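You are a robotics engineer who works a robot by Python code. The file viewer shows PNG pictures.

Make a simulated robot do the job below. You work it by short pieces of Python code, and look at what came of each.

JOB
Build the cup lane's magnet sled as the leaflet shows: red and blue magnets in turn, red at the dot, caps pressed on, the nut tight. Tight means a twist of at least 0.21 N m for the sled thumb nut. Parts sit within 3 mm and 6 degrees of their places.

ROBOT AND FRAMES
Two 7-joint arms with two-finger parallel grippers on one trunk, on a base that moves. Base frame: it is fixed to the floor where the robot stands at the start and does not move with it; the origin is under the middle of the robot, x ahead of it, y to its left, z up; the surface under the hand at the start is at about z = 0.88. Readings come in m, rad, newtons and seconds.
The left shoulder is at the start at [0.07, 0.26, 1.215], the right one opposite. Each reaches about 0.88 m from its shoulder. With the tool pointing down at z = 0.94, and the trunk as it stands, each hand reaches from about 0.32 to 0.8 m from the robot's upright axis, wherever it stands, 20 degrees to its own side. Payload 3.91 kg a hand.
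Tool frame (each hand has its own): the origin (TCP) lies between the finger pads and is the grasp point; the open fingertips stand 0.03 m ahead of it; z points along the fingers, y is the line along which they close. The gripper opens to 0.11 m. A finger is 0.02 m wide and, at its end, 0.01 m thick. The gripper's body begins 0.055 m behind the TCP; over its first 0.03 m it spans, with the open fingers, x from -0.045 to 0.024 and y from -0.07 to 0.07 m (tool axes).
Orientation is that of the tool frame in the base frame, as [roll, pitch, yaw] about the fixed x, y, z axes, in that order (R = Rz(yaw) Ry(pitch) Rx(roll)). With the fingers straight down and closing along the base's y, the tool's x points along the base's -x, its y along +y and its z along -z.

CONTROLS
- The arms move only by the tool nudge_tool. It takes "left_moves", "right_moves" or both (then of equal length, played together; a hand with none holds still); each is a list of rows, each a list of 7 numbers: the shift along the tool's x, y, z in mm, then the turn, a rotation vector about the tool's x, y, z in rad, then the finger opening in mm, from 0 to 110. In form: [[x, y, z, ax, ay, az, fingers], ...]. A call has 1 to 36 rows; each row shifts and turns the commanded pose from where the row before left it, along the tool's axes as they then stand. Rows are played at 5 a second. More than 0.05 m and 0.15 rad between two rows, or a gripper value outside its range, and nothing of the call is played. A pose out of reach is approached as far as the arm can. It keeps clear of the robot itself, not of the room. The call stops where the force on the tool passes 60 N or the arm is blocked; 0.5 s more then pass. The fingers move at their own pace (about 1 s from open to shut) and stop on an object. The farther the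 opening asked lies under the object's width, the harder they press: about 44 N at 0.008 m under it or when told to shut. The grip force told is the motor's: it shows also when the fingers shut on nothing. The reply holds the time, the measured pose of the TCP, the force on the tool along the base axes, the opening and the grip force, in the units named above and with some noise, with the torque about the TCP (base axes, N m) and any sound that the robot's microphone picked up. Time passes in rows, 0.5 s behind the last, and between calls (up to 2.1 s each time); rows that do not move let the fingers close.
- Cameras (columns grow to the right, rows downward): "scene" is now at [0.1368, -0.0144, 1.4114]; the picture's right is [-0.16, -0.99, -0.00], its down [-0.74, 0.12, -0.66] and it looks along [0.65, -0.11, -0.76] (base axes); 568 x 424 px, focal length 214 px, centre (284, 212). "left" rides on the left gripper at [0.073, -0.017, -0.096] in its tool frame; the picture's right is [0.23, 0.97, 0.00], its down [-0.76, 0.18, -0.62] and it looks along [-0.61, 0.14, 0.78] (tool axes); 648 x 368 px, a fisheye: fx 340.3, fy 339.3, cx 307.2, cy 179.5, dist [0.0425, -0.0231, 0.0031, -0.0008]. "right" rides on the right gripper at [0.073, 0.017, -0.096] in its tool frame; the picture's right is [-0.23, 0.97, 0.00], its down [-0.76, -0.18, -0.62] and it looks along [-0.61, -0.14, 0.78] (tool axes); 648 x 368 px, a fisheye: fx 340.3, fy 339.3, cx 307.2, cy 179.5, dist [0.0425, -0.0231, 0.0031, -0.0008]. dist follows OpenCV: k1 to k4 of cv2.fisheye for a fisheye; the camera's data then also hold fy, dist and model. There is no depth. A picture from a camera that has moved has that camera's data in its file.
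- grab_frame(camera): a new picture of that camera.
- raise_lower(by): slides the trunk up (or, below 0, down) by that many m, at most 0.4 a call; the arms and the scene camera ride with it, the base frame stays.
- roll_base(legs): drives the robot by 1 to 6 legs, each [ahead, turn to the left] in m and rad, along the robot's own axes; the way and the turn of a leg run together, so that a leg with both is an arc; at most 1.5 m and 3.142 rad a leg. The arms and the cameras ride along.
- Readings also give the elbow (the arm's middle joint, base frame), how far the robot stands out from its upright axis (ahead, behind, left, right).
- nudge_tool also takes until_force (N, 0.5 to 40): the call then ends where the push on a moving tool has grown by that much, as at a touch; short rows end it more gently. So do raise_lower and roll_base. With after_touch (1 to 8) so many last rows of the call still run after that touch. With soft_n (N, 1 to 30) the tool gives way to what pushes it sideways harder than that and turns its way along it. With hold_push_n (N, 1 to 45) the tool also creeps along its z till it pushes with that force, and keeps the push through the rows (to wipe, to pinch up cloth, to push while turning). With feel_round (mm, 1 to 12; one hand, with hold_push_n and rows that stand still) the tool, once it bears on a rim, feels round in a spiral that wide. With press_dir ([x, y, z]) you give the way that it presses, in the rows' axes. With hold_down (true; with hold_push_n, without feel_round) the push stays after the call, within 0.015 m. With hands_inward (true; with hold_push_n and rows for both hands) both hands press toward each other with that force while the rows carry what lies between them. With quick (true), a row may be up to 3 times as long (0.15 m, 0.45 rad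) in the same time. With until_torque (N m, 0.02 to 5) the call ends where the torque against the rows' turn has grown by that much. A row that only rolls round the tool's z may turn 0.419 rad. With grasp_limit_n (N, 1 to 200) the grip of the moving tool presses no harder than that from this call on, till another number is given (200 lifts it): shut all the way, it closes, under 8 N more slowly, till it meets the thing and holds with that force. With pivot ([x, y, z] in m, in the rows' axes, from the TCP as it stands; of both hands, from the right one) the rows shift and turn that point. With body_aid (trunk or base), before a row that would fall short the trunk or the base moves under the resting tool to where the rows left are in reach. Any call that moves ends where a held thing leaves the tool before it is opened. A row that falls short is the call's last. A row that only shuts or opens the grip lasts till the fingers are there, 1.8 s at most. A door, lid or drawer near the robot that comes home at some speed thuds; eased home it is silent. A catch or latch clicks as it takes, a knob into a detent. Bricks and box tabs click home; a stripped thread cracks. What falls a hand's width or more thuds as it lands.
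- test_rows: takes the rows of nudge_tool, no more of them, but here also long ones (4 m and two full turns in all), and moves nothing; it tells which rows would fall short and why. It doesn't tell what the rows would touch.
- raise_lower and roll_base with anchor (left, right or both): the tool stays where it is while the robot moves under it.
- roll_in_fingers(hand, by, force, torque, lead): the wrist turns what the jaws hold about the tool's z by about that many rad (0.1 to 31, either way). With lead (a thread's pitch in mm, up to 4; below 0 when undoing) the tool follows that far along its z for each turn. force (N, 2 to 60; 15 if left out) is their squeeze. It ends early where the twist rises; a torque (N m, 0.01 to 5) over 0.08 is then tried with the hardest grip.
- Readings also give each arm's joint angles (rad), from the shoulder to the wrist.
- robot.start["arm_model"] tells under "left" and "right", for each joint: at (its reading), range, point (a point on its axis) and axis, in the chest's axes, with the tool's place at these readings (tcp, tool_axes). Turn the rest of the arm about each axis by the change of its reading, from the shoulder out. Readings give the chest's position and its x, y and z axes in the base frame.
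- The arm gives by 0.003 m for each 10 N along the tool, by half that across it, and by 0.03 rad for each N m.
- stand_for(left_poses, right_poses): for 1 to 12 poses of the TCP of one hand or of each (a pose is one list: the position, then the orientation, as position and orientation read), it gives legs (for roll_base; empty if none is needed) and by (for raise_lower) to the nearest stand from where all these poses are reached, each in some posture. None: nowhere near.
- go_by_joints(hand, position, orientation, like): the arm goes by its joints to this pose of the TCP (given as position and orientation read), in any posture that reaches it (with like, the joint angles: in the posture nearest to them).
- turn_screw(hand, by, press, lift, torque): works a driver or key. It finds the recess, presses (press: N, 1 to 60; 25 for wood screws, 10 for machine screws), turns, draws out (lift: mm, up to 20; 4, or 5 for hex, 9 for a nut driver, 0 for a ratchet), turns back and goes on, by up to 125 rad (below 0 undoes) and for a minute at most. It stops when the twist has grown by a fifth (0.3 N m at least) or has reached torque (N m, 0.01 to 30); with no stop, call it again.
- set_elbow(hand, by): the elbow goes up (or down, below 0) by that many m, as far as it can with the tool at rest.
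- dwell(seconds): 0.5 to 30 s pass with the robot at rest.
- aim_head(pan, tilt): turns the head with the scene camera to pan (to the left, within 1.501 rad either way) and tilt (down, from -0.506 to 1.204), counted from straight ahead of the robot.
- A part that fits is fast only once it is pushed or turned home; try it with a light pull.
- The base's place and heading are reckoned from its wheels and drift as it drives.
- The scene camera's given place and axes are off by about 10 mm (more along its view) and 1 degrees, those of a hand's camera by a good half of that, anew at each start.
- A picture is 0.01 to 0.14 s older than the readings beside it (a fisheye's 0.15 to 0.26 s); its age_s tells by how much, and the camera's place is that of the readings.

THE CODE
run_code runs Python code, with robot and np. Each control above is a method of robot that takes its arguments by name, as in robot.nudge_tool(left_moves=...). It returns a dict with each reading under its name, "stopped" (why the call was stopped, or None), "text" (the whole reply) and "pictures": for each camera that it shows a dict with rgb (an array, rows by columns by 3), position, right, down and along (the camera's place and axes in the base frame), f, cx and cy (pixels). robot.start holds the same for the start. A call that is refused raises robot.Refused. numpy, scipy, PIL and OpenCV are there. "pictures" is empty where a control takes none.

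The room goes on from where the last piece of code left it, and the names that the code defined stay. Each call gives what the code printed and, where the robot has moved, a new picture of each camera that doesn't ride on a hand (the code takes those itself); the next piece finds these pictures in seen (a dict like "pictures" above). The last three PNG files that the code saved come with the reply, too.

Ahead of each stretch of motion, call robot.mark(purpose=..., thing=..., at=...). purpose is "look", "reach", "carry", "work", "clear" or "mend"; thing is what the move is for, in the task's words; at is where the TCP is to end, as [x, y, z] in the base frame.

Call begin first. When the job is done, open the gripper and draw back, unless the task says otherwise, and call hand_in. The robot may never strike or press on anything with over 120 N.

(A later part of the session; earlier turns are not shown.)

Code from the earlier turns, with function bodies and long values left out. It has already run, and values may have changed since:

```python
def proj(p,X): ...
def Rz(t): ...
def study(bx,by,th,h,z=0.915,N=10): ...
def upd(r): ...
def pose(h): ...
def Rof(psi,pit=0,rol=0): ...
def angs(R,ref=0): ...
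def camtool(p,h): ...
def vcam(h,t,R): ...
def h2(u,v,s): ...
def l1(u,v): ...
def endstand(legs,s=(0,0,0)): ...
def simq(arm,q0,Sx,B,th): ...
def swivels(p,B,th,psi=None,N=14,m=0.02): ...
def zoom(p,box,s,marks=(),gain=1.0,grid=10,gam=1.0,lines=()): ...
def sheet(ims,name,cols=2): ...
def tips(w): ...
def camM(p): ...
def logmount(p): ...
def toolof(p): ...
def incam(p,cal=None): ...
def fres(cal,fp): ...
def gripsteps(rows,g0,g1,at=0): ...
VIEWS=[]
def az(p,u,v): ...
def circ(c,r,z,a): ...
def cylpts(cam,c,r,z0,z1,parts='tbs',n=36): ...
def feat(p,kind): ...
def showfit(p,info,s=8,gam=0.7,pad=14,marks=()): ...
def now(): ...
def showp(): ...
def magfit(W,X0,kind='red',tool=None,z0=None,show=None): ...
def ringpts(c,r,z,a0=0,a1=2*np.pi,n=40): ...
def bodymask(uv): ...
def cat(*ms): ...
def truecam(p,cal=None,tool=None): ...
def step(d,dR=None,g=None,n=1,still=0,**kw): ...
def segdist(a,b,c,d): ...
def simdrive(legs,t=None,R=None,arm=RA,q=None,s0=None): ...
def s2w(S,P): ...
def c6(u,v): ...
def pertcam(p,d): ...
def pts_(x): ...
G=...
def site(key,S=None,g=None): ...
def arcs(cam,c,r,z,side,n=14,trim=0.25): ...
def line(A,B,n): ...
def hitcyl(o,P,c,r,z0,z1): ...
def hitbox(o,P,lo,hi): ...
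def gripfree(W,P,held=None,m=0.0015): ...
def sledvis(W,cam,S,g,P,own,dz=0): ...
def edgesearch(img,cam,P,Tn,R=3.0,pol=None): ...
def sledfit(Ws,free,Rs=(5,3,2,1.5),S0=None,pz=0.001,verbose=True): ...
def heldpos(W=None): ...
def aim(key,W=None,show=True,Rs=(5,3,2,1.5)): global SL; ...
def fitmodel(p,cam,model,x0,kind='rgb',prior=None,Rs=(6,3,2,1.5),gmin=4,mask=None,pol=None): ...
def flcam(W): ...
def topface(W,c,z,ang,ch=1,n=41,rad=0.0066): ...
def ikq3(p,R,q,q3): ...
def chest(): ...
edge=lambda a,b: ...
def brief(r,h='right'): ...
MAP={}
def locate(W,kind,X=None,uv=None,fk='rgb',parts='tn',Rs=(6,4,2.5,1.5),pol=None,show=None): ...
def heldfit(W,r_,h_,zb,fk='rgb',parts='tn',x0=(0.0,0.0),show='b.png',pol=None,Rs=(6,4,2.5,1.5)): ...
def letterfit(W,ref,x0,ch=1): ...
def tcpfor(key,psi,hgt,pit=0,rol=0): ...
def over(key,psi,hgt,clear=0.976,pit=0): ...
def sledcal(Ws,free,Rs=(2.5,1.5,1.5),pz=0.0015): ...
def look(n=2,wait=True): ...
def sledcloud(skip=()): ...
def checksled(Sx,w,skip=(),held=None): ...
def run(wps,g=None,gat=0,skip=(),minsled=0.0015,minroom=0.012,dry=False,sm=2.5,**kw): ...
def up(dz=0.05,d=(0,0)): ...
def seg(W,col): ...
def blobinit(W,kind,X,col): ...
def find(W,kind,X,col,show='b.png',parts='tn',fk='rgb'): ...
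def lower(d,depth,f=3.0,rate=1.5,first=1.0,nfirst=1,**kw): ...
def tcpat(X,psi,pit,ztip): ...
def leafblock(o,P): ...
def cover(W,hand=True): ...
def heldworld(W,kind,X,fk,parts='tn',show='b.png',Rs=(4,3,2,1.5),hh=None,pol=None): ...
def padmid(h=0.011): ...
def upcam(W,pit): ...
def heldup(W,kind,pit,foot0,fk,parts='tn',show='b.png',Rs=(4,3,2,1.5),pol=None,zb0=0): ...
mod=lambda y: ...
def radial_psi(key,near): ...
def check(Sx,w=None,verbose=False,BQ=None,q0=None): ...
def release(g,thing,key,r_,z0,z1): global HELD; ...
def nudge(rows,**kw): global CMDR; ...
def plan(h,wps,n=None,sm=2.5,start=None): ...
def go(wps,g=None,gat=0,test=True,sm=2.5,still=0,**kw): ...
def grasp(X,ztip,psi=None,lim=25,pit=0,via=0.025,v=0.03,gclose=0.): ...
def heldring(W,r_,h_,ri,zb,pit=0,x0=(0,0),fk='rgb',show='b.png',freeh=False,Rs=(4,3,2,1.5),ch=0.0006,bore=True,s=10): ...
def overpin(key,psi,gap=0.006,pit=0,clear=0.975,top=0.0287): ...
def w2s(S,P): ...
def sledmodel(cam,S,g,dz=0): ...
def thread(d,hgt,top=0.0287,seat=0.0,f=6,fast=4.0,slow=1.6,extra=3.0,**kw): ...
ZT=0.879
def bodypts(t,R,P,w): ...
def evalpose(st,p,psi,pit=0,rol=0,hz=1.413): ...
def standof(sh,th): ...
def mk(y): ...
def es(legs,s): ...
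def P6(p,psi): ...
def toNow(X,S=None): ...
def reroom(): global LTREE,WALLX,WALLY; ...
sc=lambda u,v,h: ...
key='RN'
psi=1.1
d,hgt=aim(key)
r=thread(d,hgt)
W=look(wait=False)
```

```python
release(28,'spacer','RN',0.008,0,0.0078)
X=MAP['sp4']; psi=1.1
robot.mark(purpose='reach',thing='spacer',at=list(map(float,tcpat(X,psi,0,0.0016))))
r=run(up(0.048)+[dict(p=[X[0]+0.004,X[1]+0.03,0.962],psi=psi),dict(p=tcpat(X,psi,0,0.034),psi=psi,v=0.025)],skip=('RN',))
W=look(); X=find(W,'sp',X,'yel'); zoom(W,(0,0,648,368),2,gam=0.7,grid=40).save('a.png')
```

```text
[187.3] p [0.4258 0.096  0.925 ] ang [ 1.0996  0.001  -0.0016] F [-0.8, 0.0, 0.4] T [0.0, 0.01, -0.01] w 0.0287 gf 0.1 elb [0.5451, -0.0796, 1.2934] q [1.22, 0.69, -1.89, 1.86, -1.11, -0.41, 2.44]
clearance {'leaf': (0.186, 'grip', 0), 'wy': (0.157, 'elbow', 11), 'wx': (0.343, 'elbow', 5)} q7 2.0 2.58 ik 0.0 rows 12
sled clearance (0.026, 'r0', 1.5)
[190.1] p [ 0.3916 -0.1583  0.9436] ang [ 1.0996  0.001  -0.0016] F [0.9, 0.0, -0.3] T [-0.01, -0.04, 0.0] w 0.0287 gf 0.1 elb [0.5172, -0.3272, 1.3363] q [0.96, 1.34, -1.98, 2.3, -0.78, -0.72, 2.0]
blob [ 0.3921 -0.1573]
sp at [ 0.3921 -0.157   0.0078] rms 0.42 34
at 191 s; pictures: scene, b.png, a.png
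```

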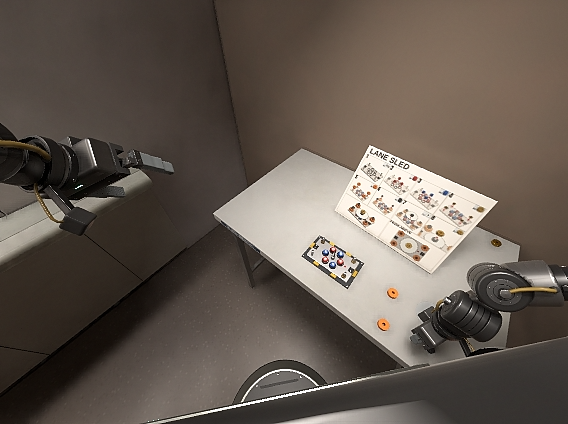

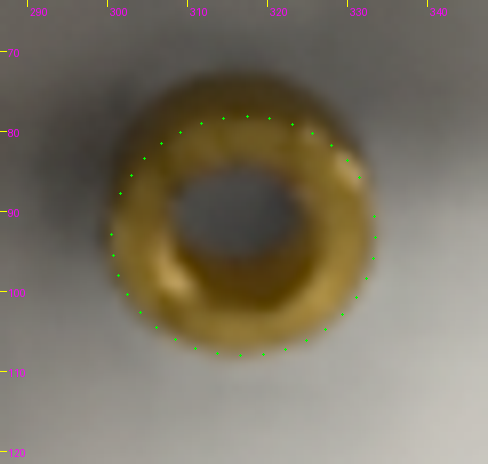

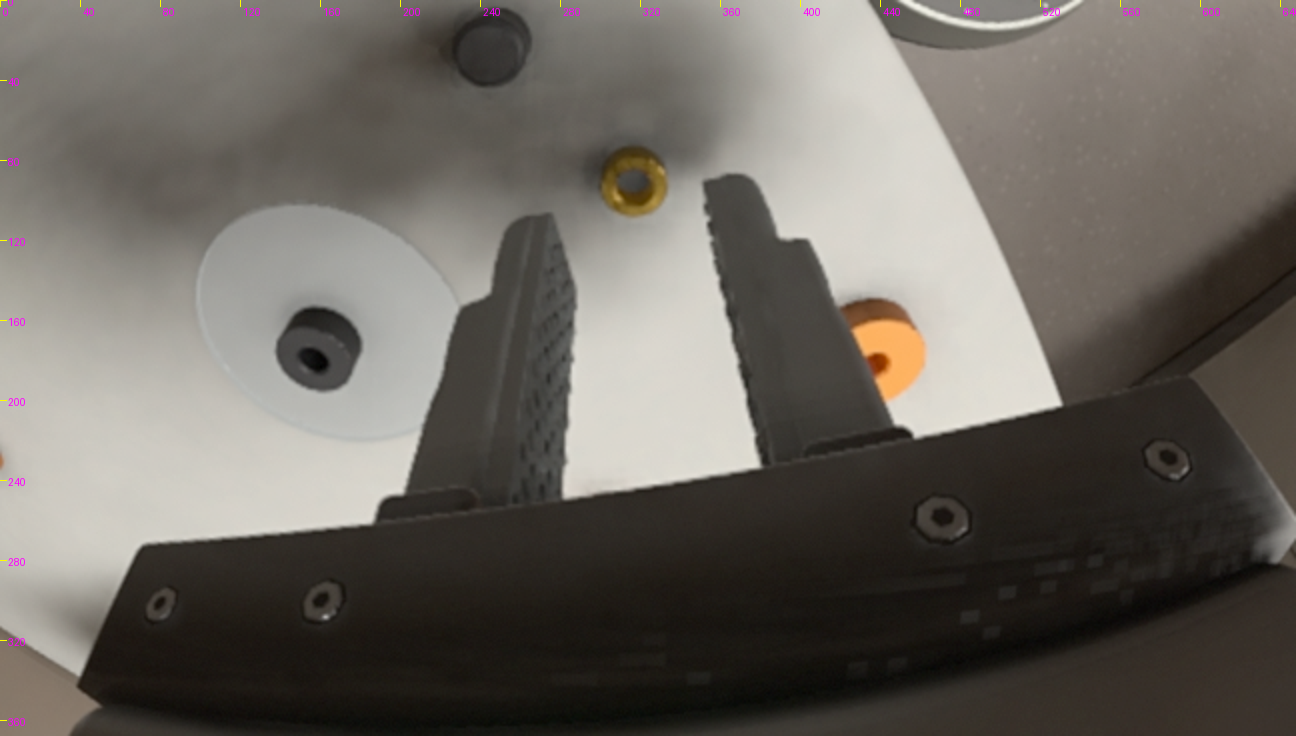

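```python
Wsp4=W
r=grasp(X,0.0018,via=0.018)
W=look(wait=False); t,R=pose('right'); print(t[2]-ZT)
for zb in (0.031,0.032,0.033): heldring(W,0.008,0.0075,0.0045,zb,show='b.png' if zb==0.032 else None)
```

```text
clearance {'leaf': (0.178, 'grip', 3), 'wy': (0.16, 'elbow', 0), 'wx': (0.379, 'elbow', 3)} q7 1.91 1.98 ik 0.0 rows 4
[193.1] p [ 0.392  -0.1588  0.9103] ang [ 1.0996  0.001  -0.0006] F [0.2, 1.0, 0.3] T [0.01, 0.01, -0.01] w 0.0141 gf 22.8 elb [0.5206, -0.3171, 1.3176] q [0.87, 1.29, -1.98, 2.2, -0.65, -0.72, 1.91]
0.031299999999999994
foot in tool [-0.11 -0.21 31.  ] r,h,ri [7.99 7.49 4.25] rms 0.35 48
foot in tool [-0.66 -0.3  32.  ] r,h,ri [8.06 7.51 4.28] rms 0.35 48
foot in tool [-1.21 -0.39 33.  ] r,h,ri [8.13 7.51 4.3 ] rms 0.35 48
at 193 s; pictures: scene, b.png
```

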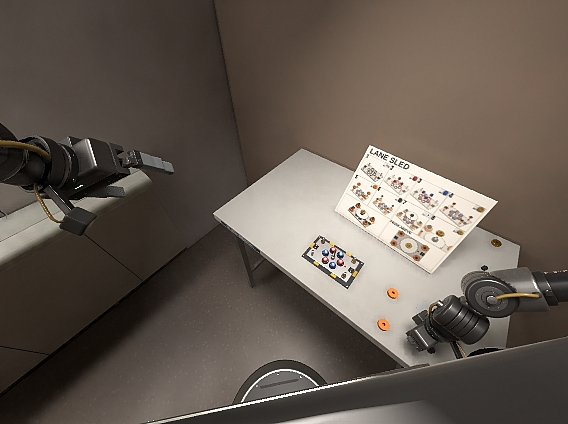

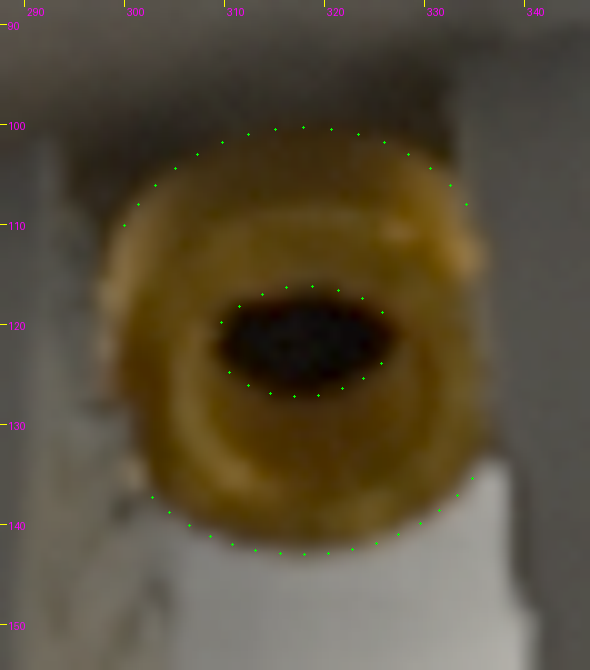

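```python
HELD=heldring(W,0.008,0.0075,0.0045,0.0313,show=None)
key='LN'; psi=1.1
robot.mark(purpose='carry',thing='spacer',at=list(map(float,tcpfor(key,psi,0))))
r=run(up(0.045,(0,0.005))+[dict(p=[0.41,0.05,0.976])]+overpin(key,psi))
d,hgt=aim(key)
```

```text
foot in tool [-0.27 -0.24 31.3 ] r,h,ri [8.01 7.5  4.26] rms 0.35 48
clearance {'leaf': (0.18, 'grip', 0), 'wy': (0.163, 'elbow', 1), 'wx': (0.342, 'elbow', 6)} q7 1.91 2.64 ik 0.0 rows 15
sled clearance (0.0057, 'LN', 15.0)
[196.5] p [0.4253 0.2241 0.9589] ang [1.0986 0.002  0.0004] F [0.2, -0.2, -0.6] T [-0.01, -0.02, 0.0] w 0.0141 gf 22.7 elb [0.5133, 0.0261, 1.3121] q [1.31, 0.41, -1.82, 1.53, -1.21, -0.22, 2.43]
sled [ 0.4625  0.1601 -1.5789 -0.    ] med 0.18 n 159
to go (mm) [1.38 2.3 ] part bottom above plate 35.2
at 197 s; pictures: scene, a.png
```

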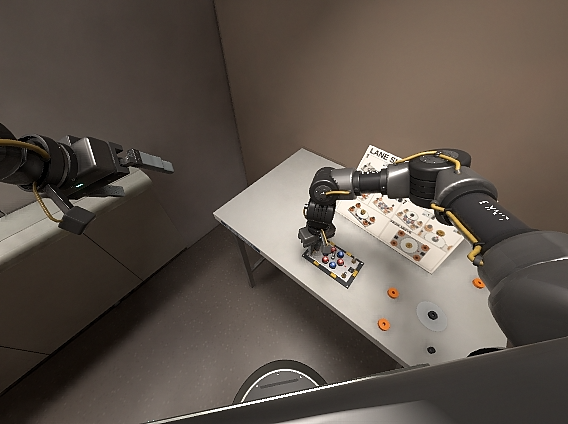

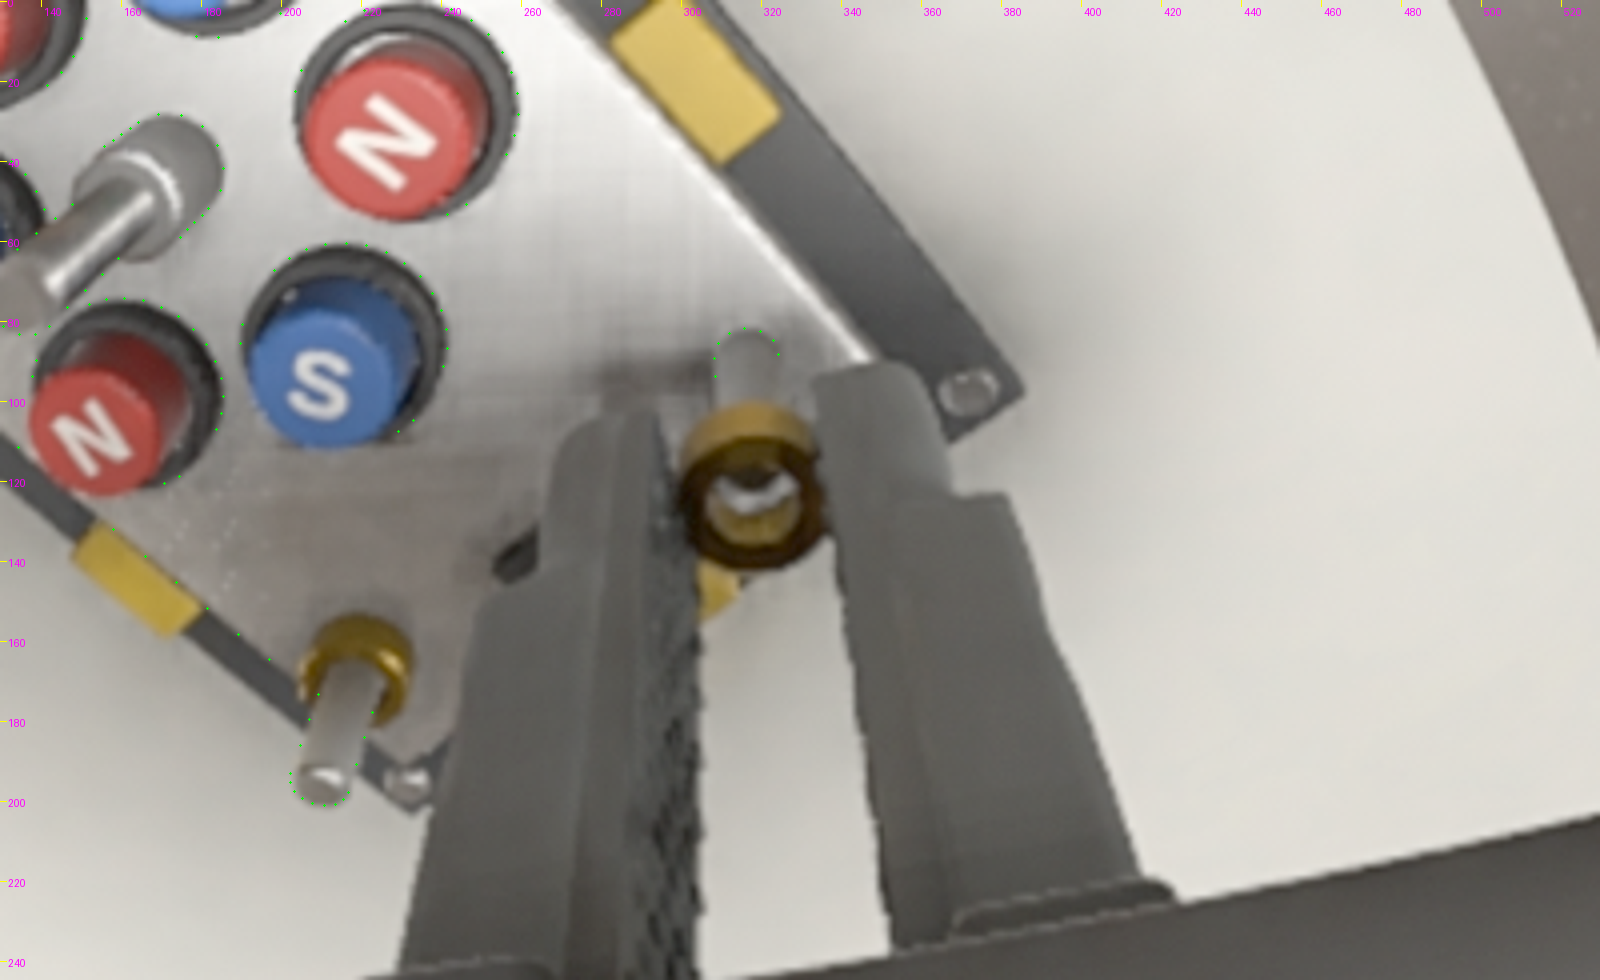

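```python
r=thread(d,hgt); print('bottom above plate',(heldpos()[2]-G['zp'])*1000)
W=look(wait=False); zoom(W,(200,20,440,200),5,gam=0.6,grid=20).save('a.png')
```

```text
[198.7] p [0.4278 0.227  0.9526] ang [ 1.0996  0.005  -0.0006] F [-1.0, -1.4, 1.3] T [-0.05, 0.06, -0.02] w 0.0141 gf 23.1 elb [0.5126, 0.0297, 1.3071] q [1.3, 0.4, -1.82, 1.5, -1.2, -0.22, 2.41]
   >> stopped in row 6 (right hand): the force on the tool changed by as much as was asked; the commanded pose now lies on the row's line, as far along as the tool got
16 rows
bottom above plate 28.799173319885575
at 199 s; pictures: scene, a.png
```

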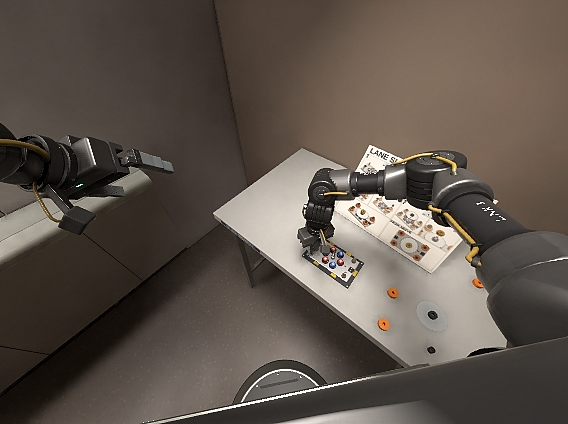

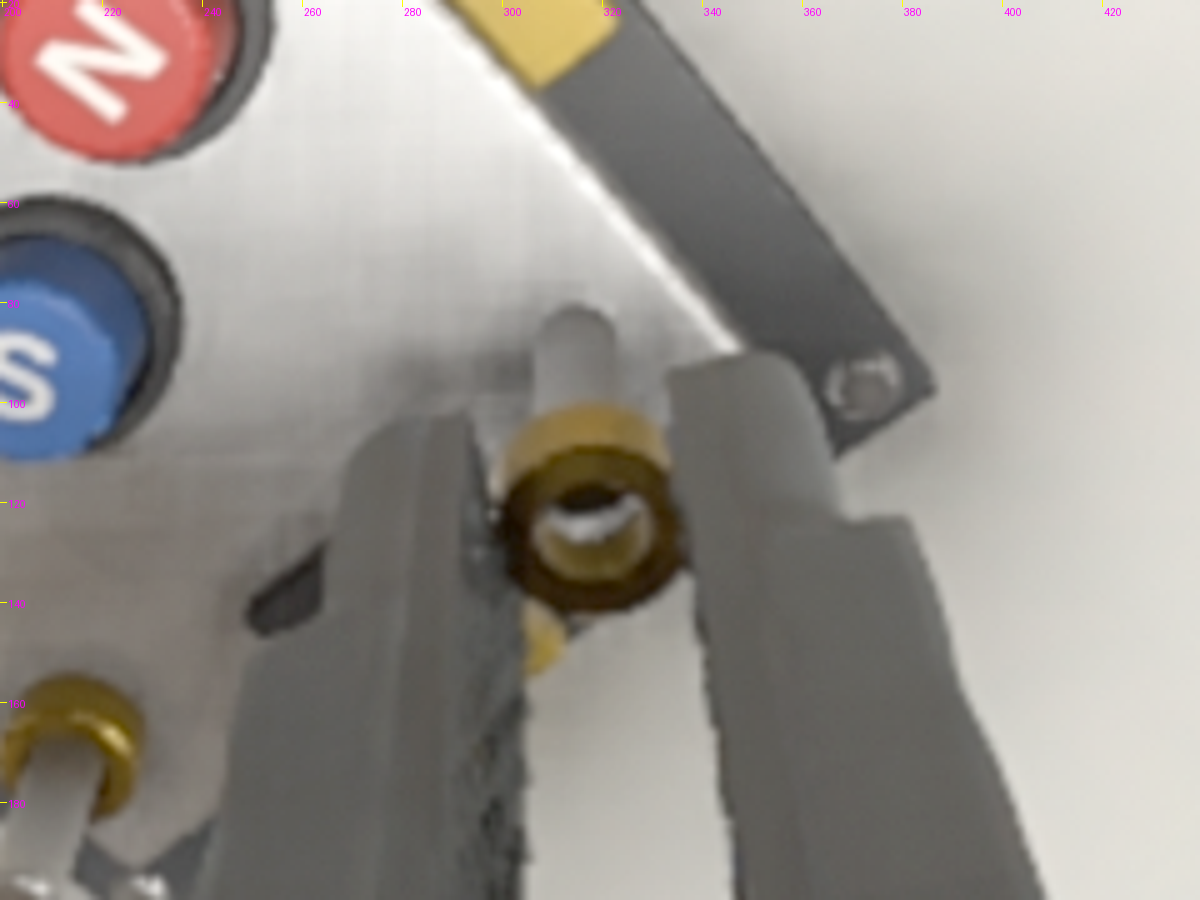

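```python
H2=heldring(W,0.008,0.0075,0.0045,0.0313,x0=HELD['xy'],bore=False,show='b.png')
d,hgt=aim('LN',W)
cam=truecam(W); hp=heldpos(W); a=np.linspace(0,2*np.pi,40)
zoom(W,(280,65,360,155),12,gam=0.6,lines=[proj(cam,circ(site('LN'),0.004,G['zp']+W['S'][3]+0.0287,a)),proj(cam,circ(site('LN'),0.004,G['zp']+W['S'][3],a))]).save('c.png')
```

```text
foot in tool [-0.26 -0.21 31.3 ] r,h,ri [7.95 7.5  4.5 ] rms 0.45 32
sled [ 0.4636  0.1599 -1.5803 -0.0002] med 0.19 n 146
to go (mm) [ 0.11 -0.85] part bottom above plate 29.0
at 199 s; pictures: b.png, a.png, c.png
```

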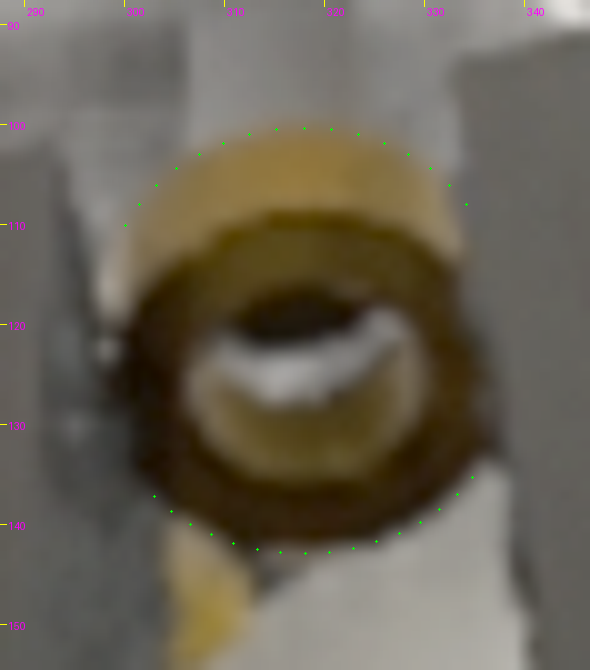

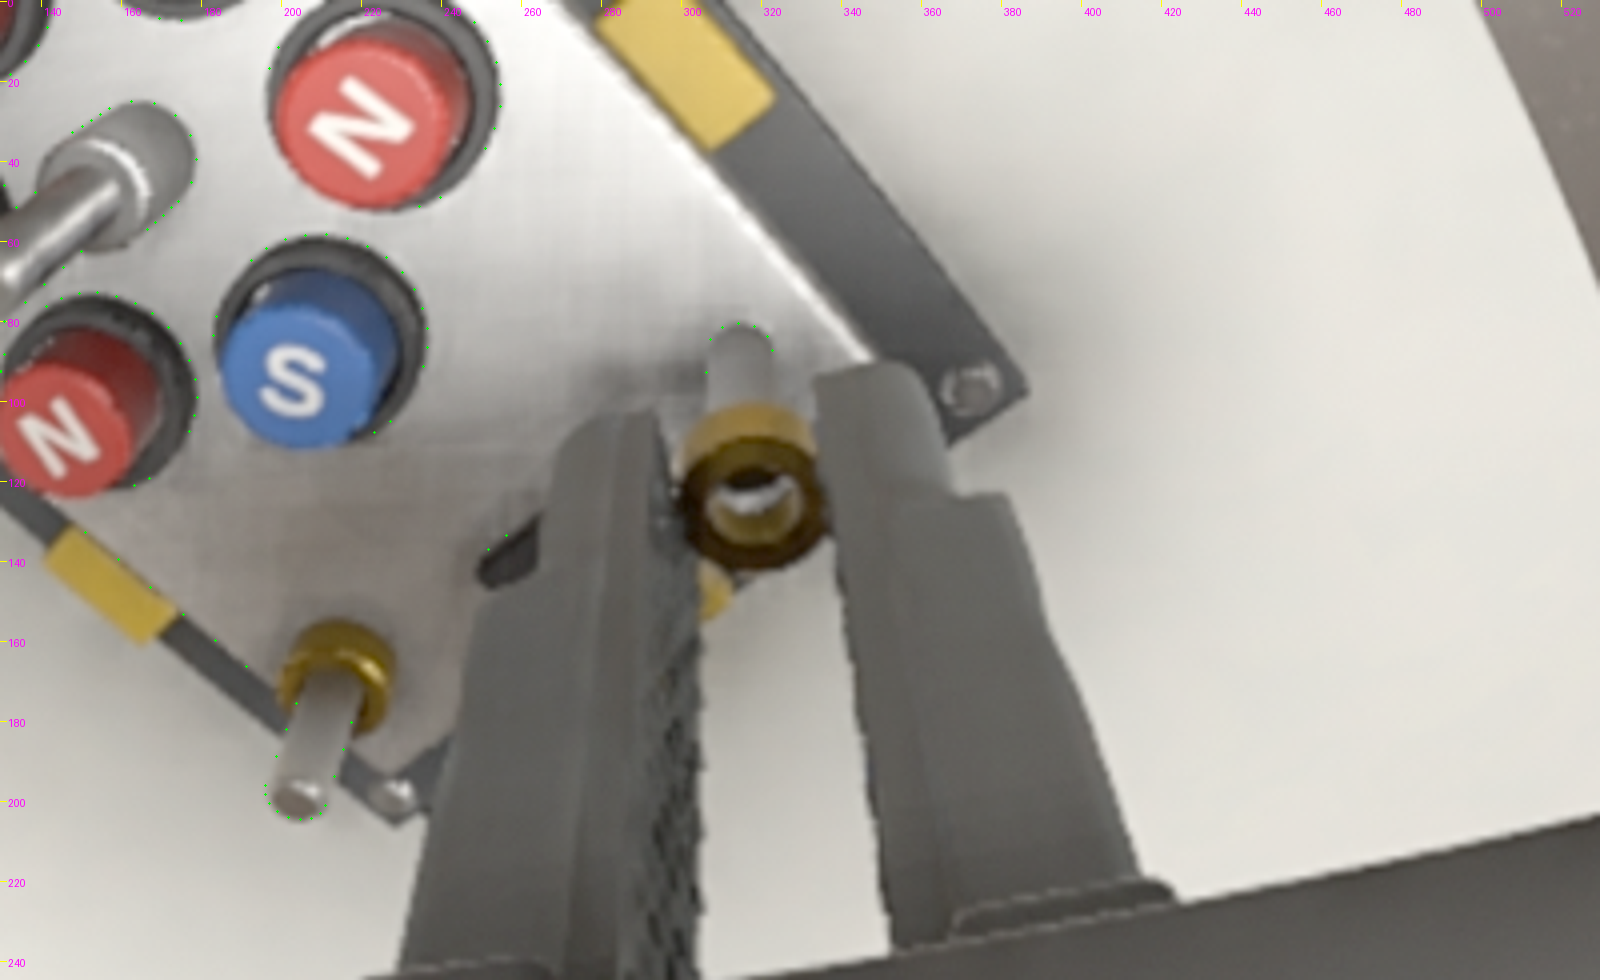

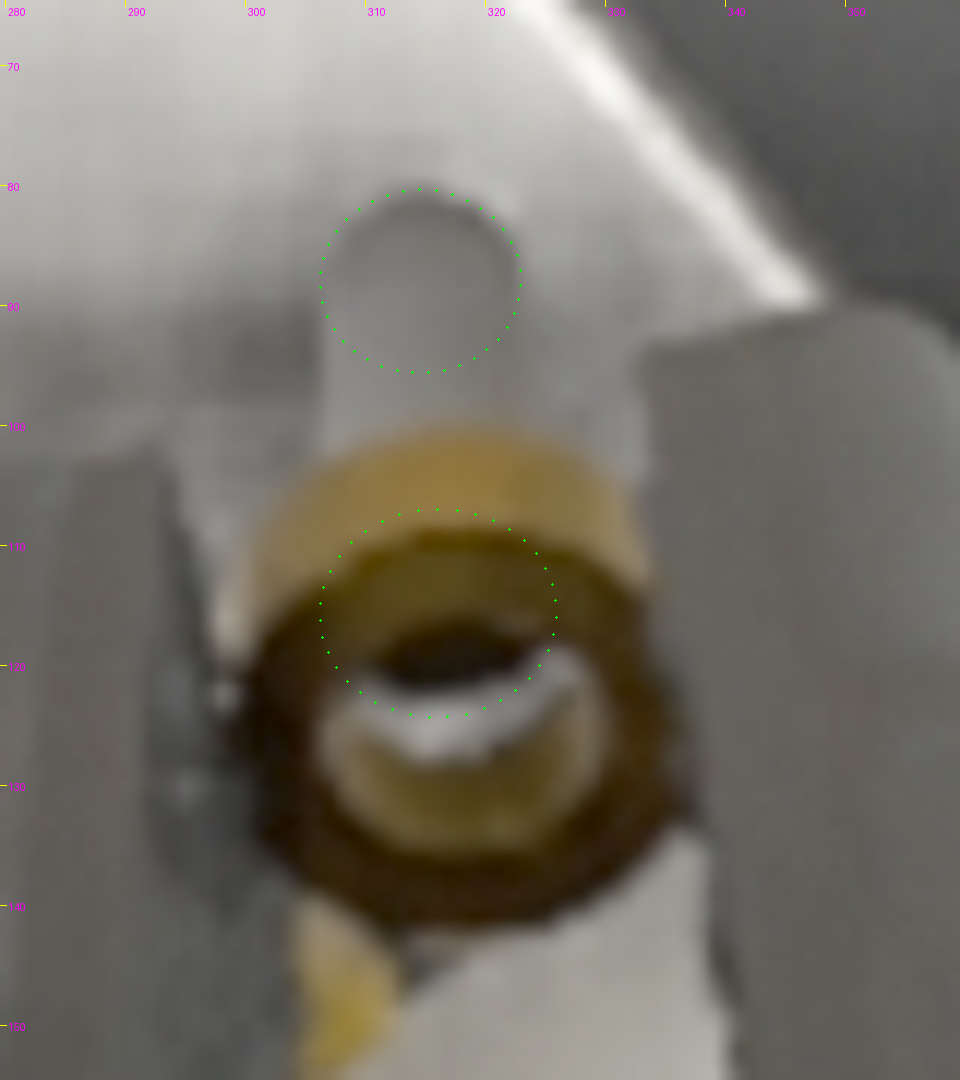

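```python
r=thread(np.array([-0.0001,-0.00085]),hgt); print('bottom above plate',(heldpos()[2]-G['zp'])*1000)
W=look(wait=False); zoom(W,(200,20,440,200),5,gam=0.6,grid=20).save('a.png')
```

```text
[200.0] p [0.4279 0.2264 0.9524] ang [ 1.0976  0.005  -0.0006] F [-1.4, -0.4, 0.2] T [-0.04, 0.04, -0.05] w 0.0141 gf 22.8 elb [0.5111, 0.0267, 1.3083] q [1.3, 0.4, -1.82, 1.5, -1.2, -0.22, 2.41]
   >> stopped in row 4 (right hand): the force on the tool changed by as much as was asked; the commanded pose now lies on the row's line, as far along as the tool got
14 rows
bottom above plate 28.599173319885594
at 200 s; pictures: scene, a.png
```

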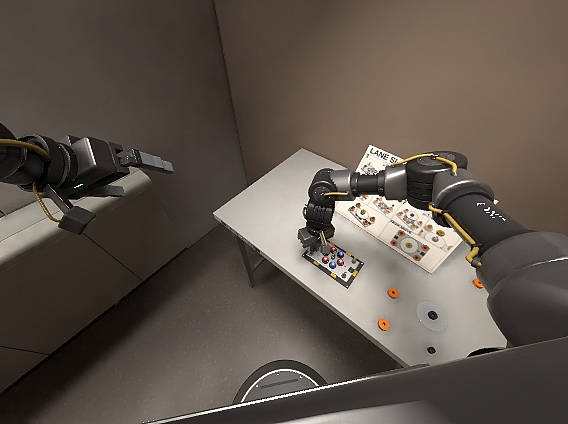

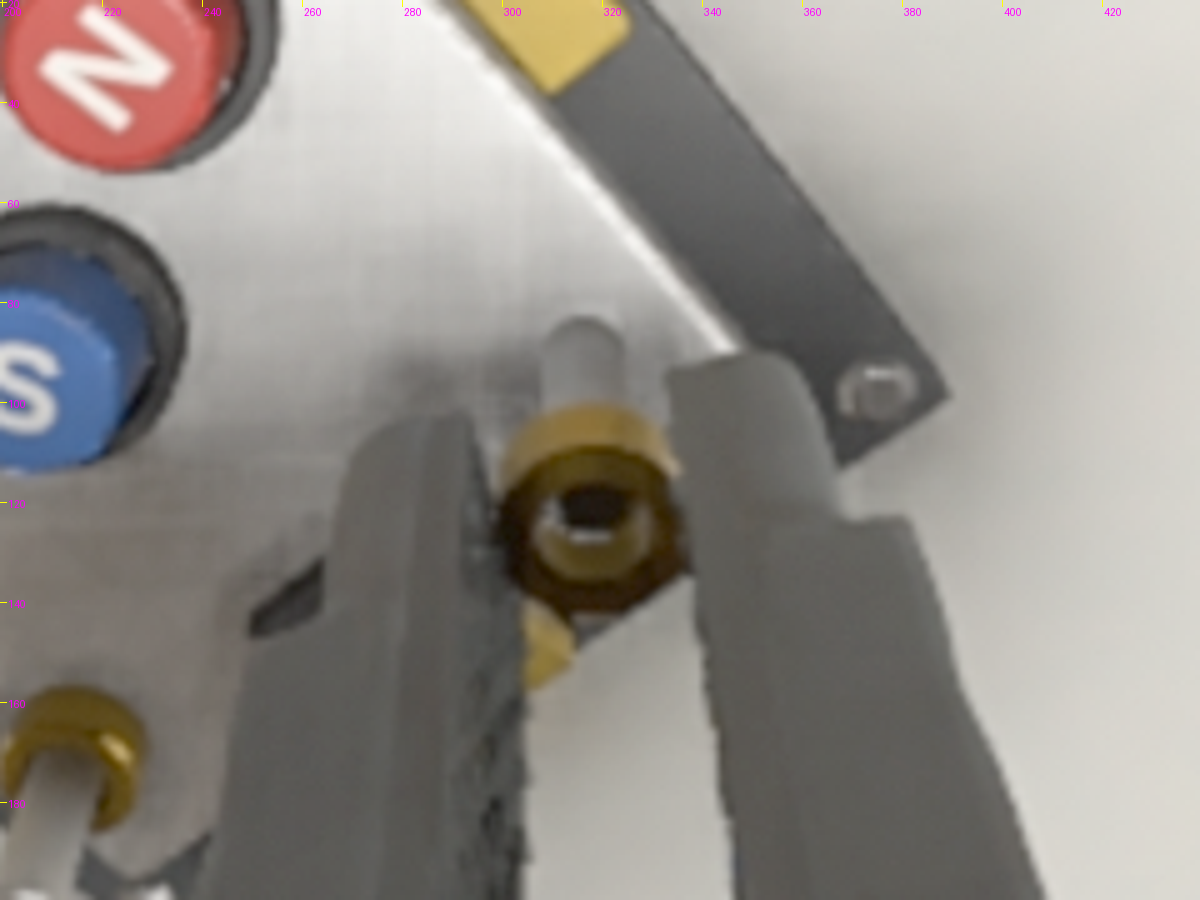

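```python
W=look(4,wait=False)
H2=heldring(W,0.008,0.0075,0.0045,0.0313,x0=HELD['xy'],bore=False,show=None)
d,hgt=aim('LN',W,show=False)
cam=truecam(W); hp=heldpos(W); a=np.linspace(0,2*np.pi,40)
i1=zoom(W,(280,65,360,155),10,gam=0.5,lines=[proj(cam,circ(site('LN'),0.004,G['zp']+W['S'][3]+0.0287,a)),proj(cam,circ(site('LN'),0.004,G['zp']+W['S'][3],a))])
i2=zoom(W,(280,65,360,155),10,gam=0.5)
sheet([i1,i2],'c.png'); print(pose('right')[1].T@np.r_[d,0]*1000)
```

```text
foot in tool [-0.29 -0.24 31.3 ] r,h,ri [7.97 7.5  4.5 ] rms 0.6 32
sled [ 0.4632  0.1599 -1.586   0.0013] med 0.18 n 146
to go (mm) [-0.02 -0.07] part bottom above plate 27.3
[ 0.0727 -0.0142  0.0004]
at 200 s; pictures: c.png
```

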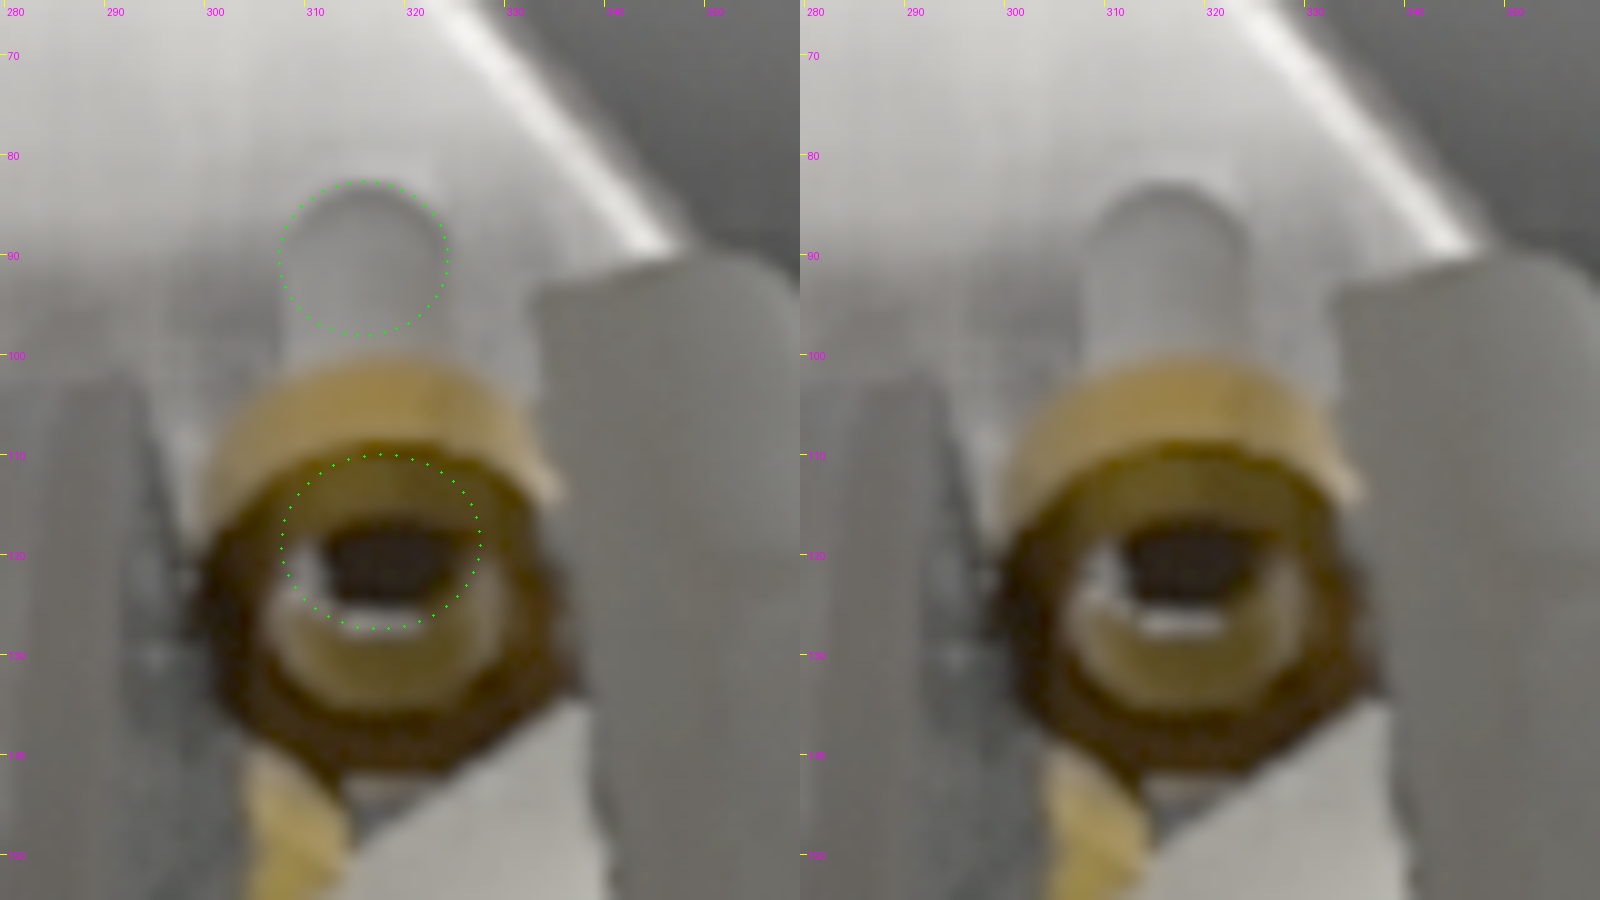

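```python
r=thread(np.array([-0.0002,-0.00007]),hgt,f=8); print('bottom above plate',(heldpos()[2]-G['zp'])*1000)
W=look(wait=False); zoom(W,(200,20,440,200),5,gam=0.6,grid=20).save('a.png')
```

```text
[203.5] p [0.4283 0.2273 0.9242] ang [1.1006 0.002  0.0006] F [-0.4, -0.9, 0.5] T [0.02, 0.01, 0.0] w 0.0141 gf 22.5 elb [0.5019, 0.0271, 1.288] q [1.25, 0.38, -1.83, 1.43, -1.15, -0.24, 2.36]
   >> stopped in row 13 (right hand): the force on the tool changed by as much as was asked; the commanded pose now lies on the row's line, as far along as the tool got
13 rows
bottom above plate 0.3993797762130713
at 204 s; pictures: scene, a.png
```

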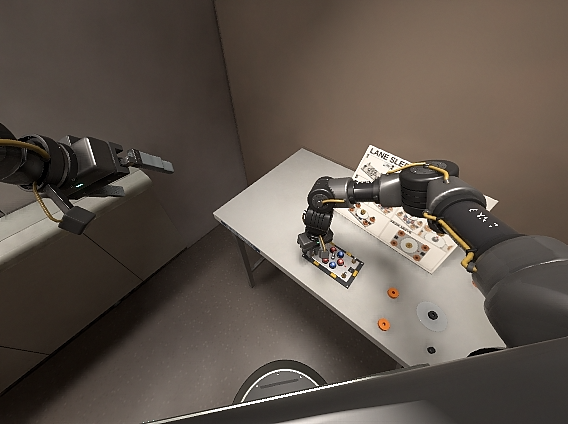

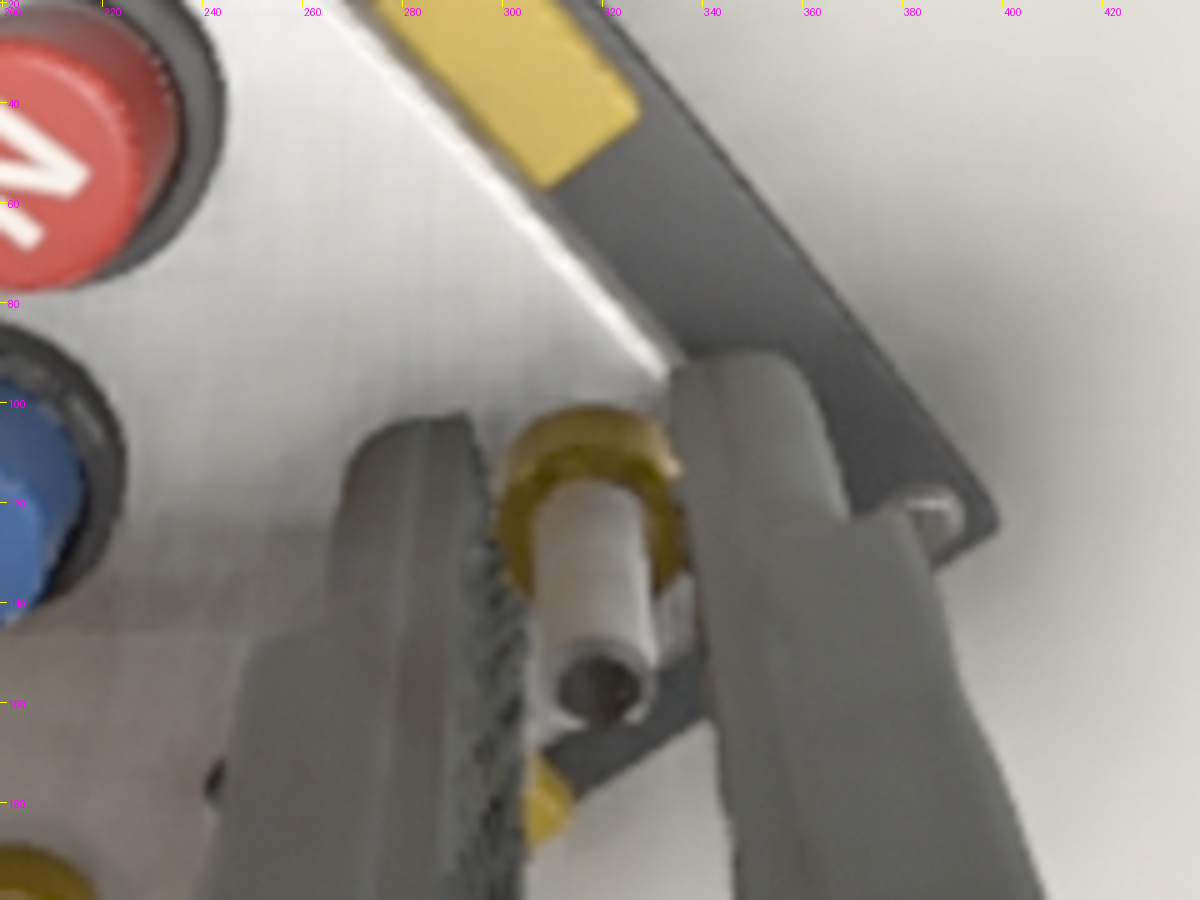

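```python
_seg=seg
def seg(W,col):
    if col=='org':
        a=W['rgb'].astype(float); m=a.mean(2)+10
        return ((a[...,0]-a[...,2])/m>0.55)&((a[...,0]-a[...,1])/m>0.25)
    return _seg(W,col)
release(28,'spacer','LN',0.008,0,0.0078)
X=MAP['wh4']; psi=1.1
robot.mark(purpose='reach',thing='wheel',at=list(map(float,tcpat(X,psi,0,0.003))))
r=run(up(0.052)+[dict(p=[X[0]+0.008,X[1]+0.05,0.972],psi=psi),dict(p=tcpat(X,psi,0,0.038),psi=psi,v=0.025)],skip=('LN',),g=50,gat=4)
W=look(); X=find(W,'wh',X,'org'); zoom(W,(0,0,648,368),2,gam=0.7,grid=40).save('a.png')
```

```text
[204.3] p [0.4283 0.2275 0.9241] ang [1.0976 0.003  0.0006] F [0.2, 0.0, -0.5] T [0.0, -0.01, -0.01] w 0.0279 gf 0.0 elb [0.5019, 0.0271, 1.288] q [1.25, 0.38, -1.83, 1.43, -1.15, -0.24, 2.36]
clearance {'leaf': (0.19, 'elbow', 10), 'wy': (0.264, 'elbow', 13), 'wx': (0.345, 'elbow', 9)} q7 2.38 2.69 ik 0.0 rows 14
sled clearance (0.0104, 'C', 5.0)
[207.5] p [ 0.3709 -0.0767  0.9469] ang [ 1.1006  0.002  -0.0016] F [-0.3, 0.4, -0.8] T [-0.04, -0.02, 0.01] w 0.0502 gf 0.1 elb [0.5484, -0.2233, 1.2944] q [1.04, 1.05, -1.92, 2.33, -1.1, -0.73, 2.47]
blob [ 0.371  -0.0752]
wh at [ 0.371  -0.075   0.0157] rms 0.45 34
at 208 s; pictures: scene, b.png, a.png
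```

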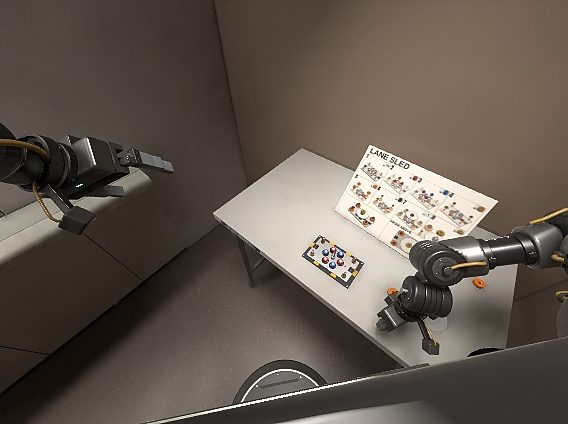

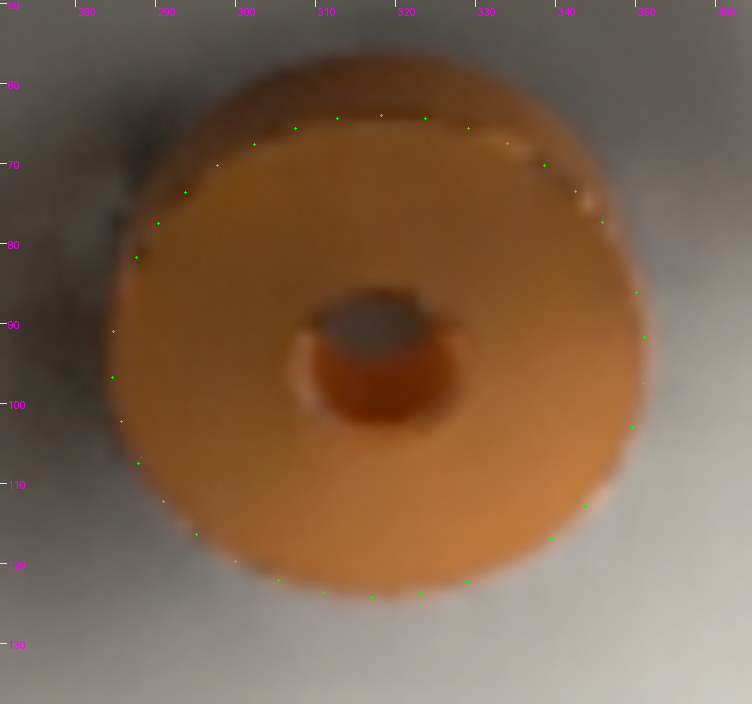

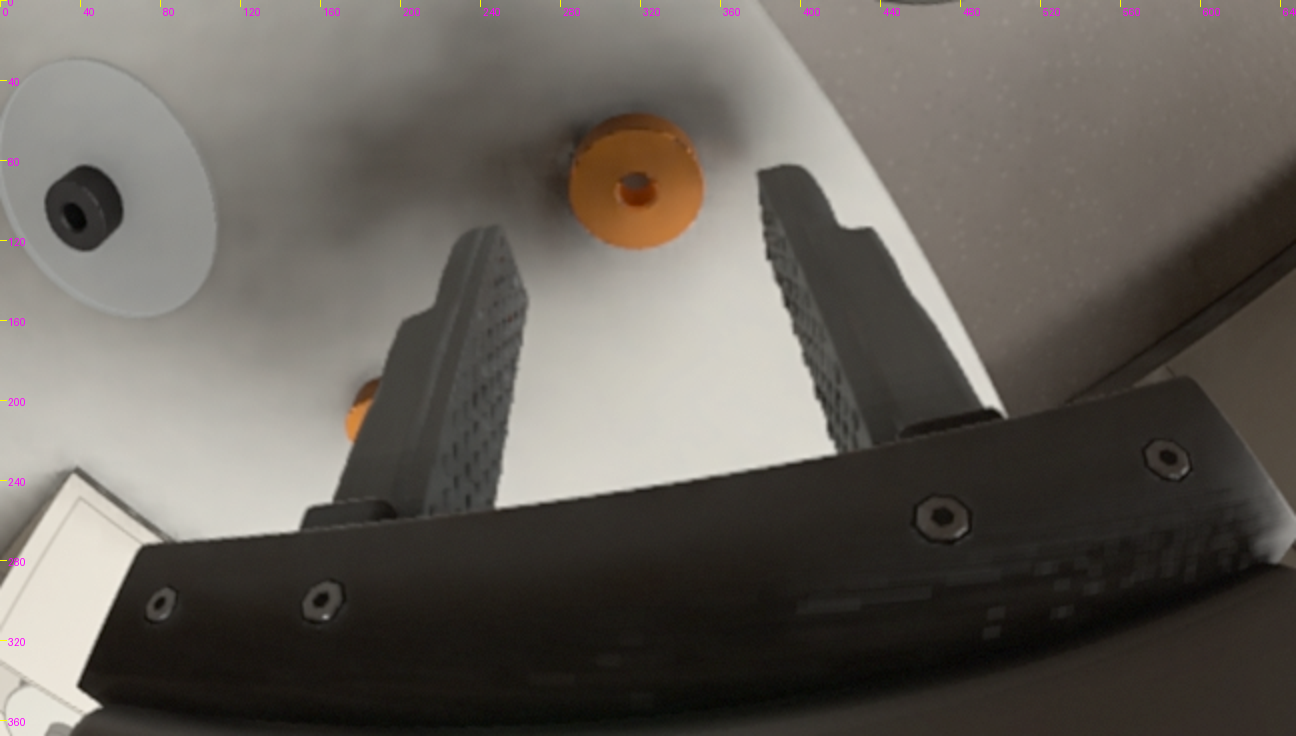

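```python
def ringworld(W,X,r_,h_,ri,fk='rgb',show='b.png',free=False,ch=0.0005,Rs=(4,3,2,1.5),bore=True):
    cam=truecam(W)
    def mod(y):
        ms=[arcs(cam,y[:2],y[2],ZT+ch,'near',n=18,trim=0.3),arcs(cam,y[:2],y[2],ZT+y[3]-ch,'far',n=18,trim=0.1)]
        if bore: ms+=[arcs(cam,y[:2],y[4],ZT+y[3]-ch,'near',n=8,trim=0.75),arcs(cam,y[:2],y[4],ZT+ch,'far',n=8,trim=0.75)]
        if free: ms+=[arcs(cam,y[:2],y[2]-ch,ZT+y[3],'near',n=12,trim=0.6)]
        return cat(*ms)
    x,inf=fitmodel(W,cam,mod,[X[0],X[1],r_,h_,ri],fk,Rs=Rs,prior=[1,1,0.002 if free else 0.0003,0.005 if free else 0.0002,0.002 if free else 0.0002],gmin=2,mask=lambda P:gripfree(W,P))
    print('at',x[:2].round(4),'r,h,ri',(x[2:]*1000).round(2),'rms',round(inf['rms'],2),inf['n'])
    if show: showfit(W,inf,8,gam=0.6,pad=12).save(show)
    return x
x=ringworld(W,X,0.016,0.010,0.0045,free=True,show='c.png'); X=x[:2]; Wwh=W
r=grasp(X,0.002,via=0.02)
W=look(wait=False); t,R=pose('right'); print(t[2]-ZT)
for zb in (0.031,0.032,0.033): heldring(W,0.016,0.010,0.0045,zb,show='b.png' if zb==0.032 else None,freeh=True,s=7)
```

```text
at [ 0.3711 -0.0749] r,h,ri [15.93 11.61  4.62] rms 0.4 64
clearance {'leaf': (0.191, 'elbow', 3), 'wy': (0.261, 'elbow', 3), 'wx': (0.353, 'elbow', 0)} q7 2.31 2.43 ik 0.0 rows 4
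[210.7] p [ 0.3719 -0.0728  0.9107] ang [ 1.0976  0.001  -0.0036] F [0.8, 0.6, 0.0] T [-0.02, 0.01, 0.01] w 0.0313 gf 26.2 elb [0.5379, -0.2253, 1.2752] q [0.94, 1.03, -1.9, 2.21, -0.98, -0.75, 2.32]
0.03169999999999995
foot in tool [ 1.72 -0.16 31.  ] r,h,ri [15.95 11.64  4.36] rms 0.39 48
foot in tool [ 1.31 -0.23 32.  ] r,h,ri [15.98 12.04  4.48] rms 0.38 48
foot in tool [ 0.9 -0.3 33. ] r,h,ri [16.01 12.45  4.59] rms 0.35 48
at 211 s; pictures: scene, c.png, b.png
```

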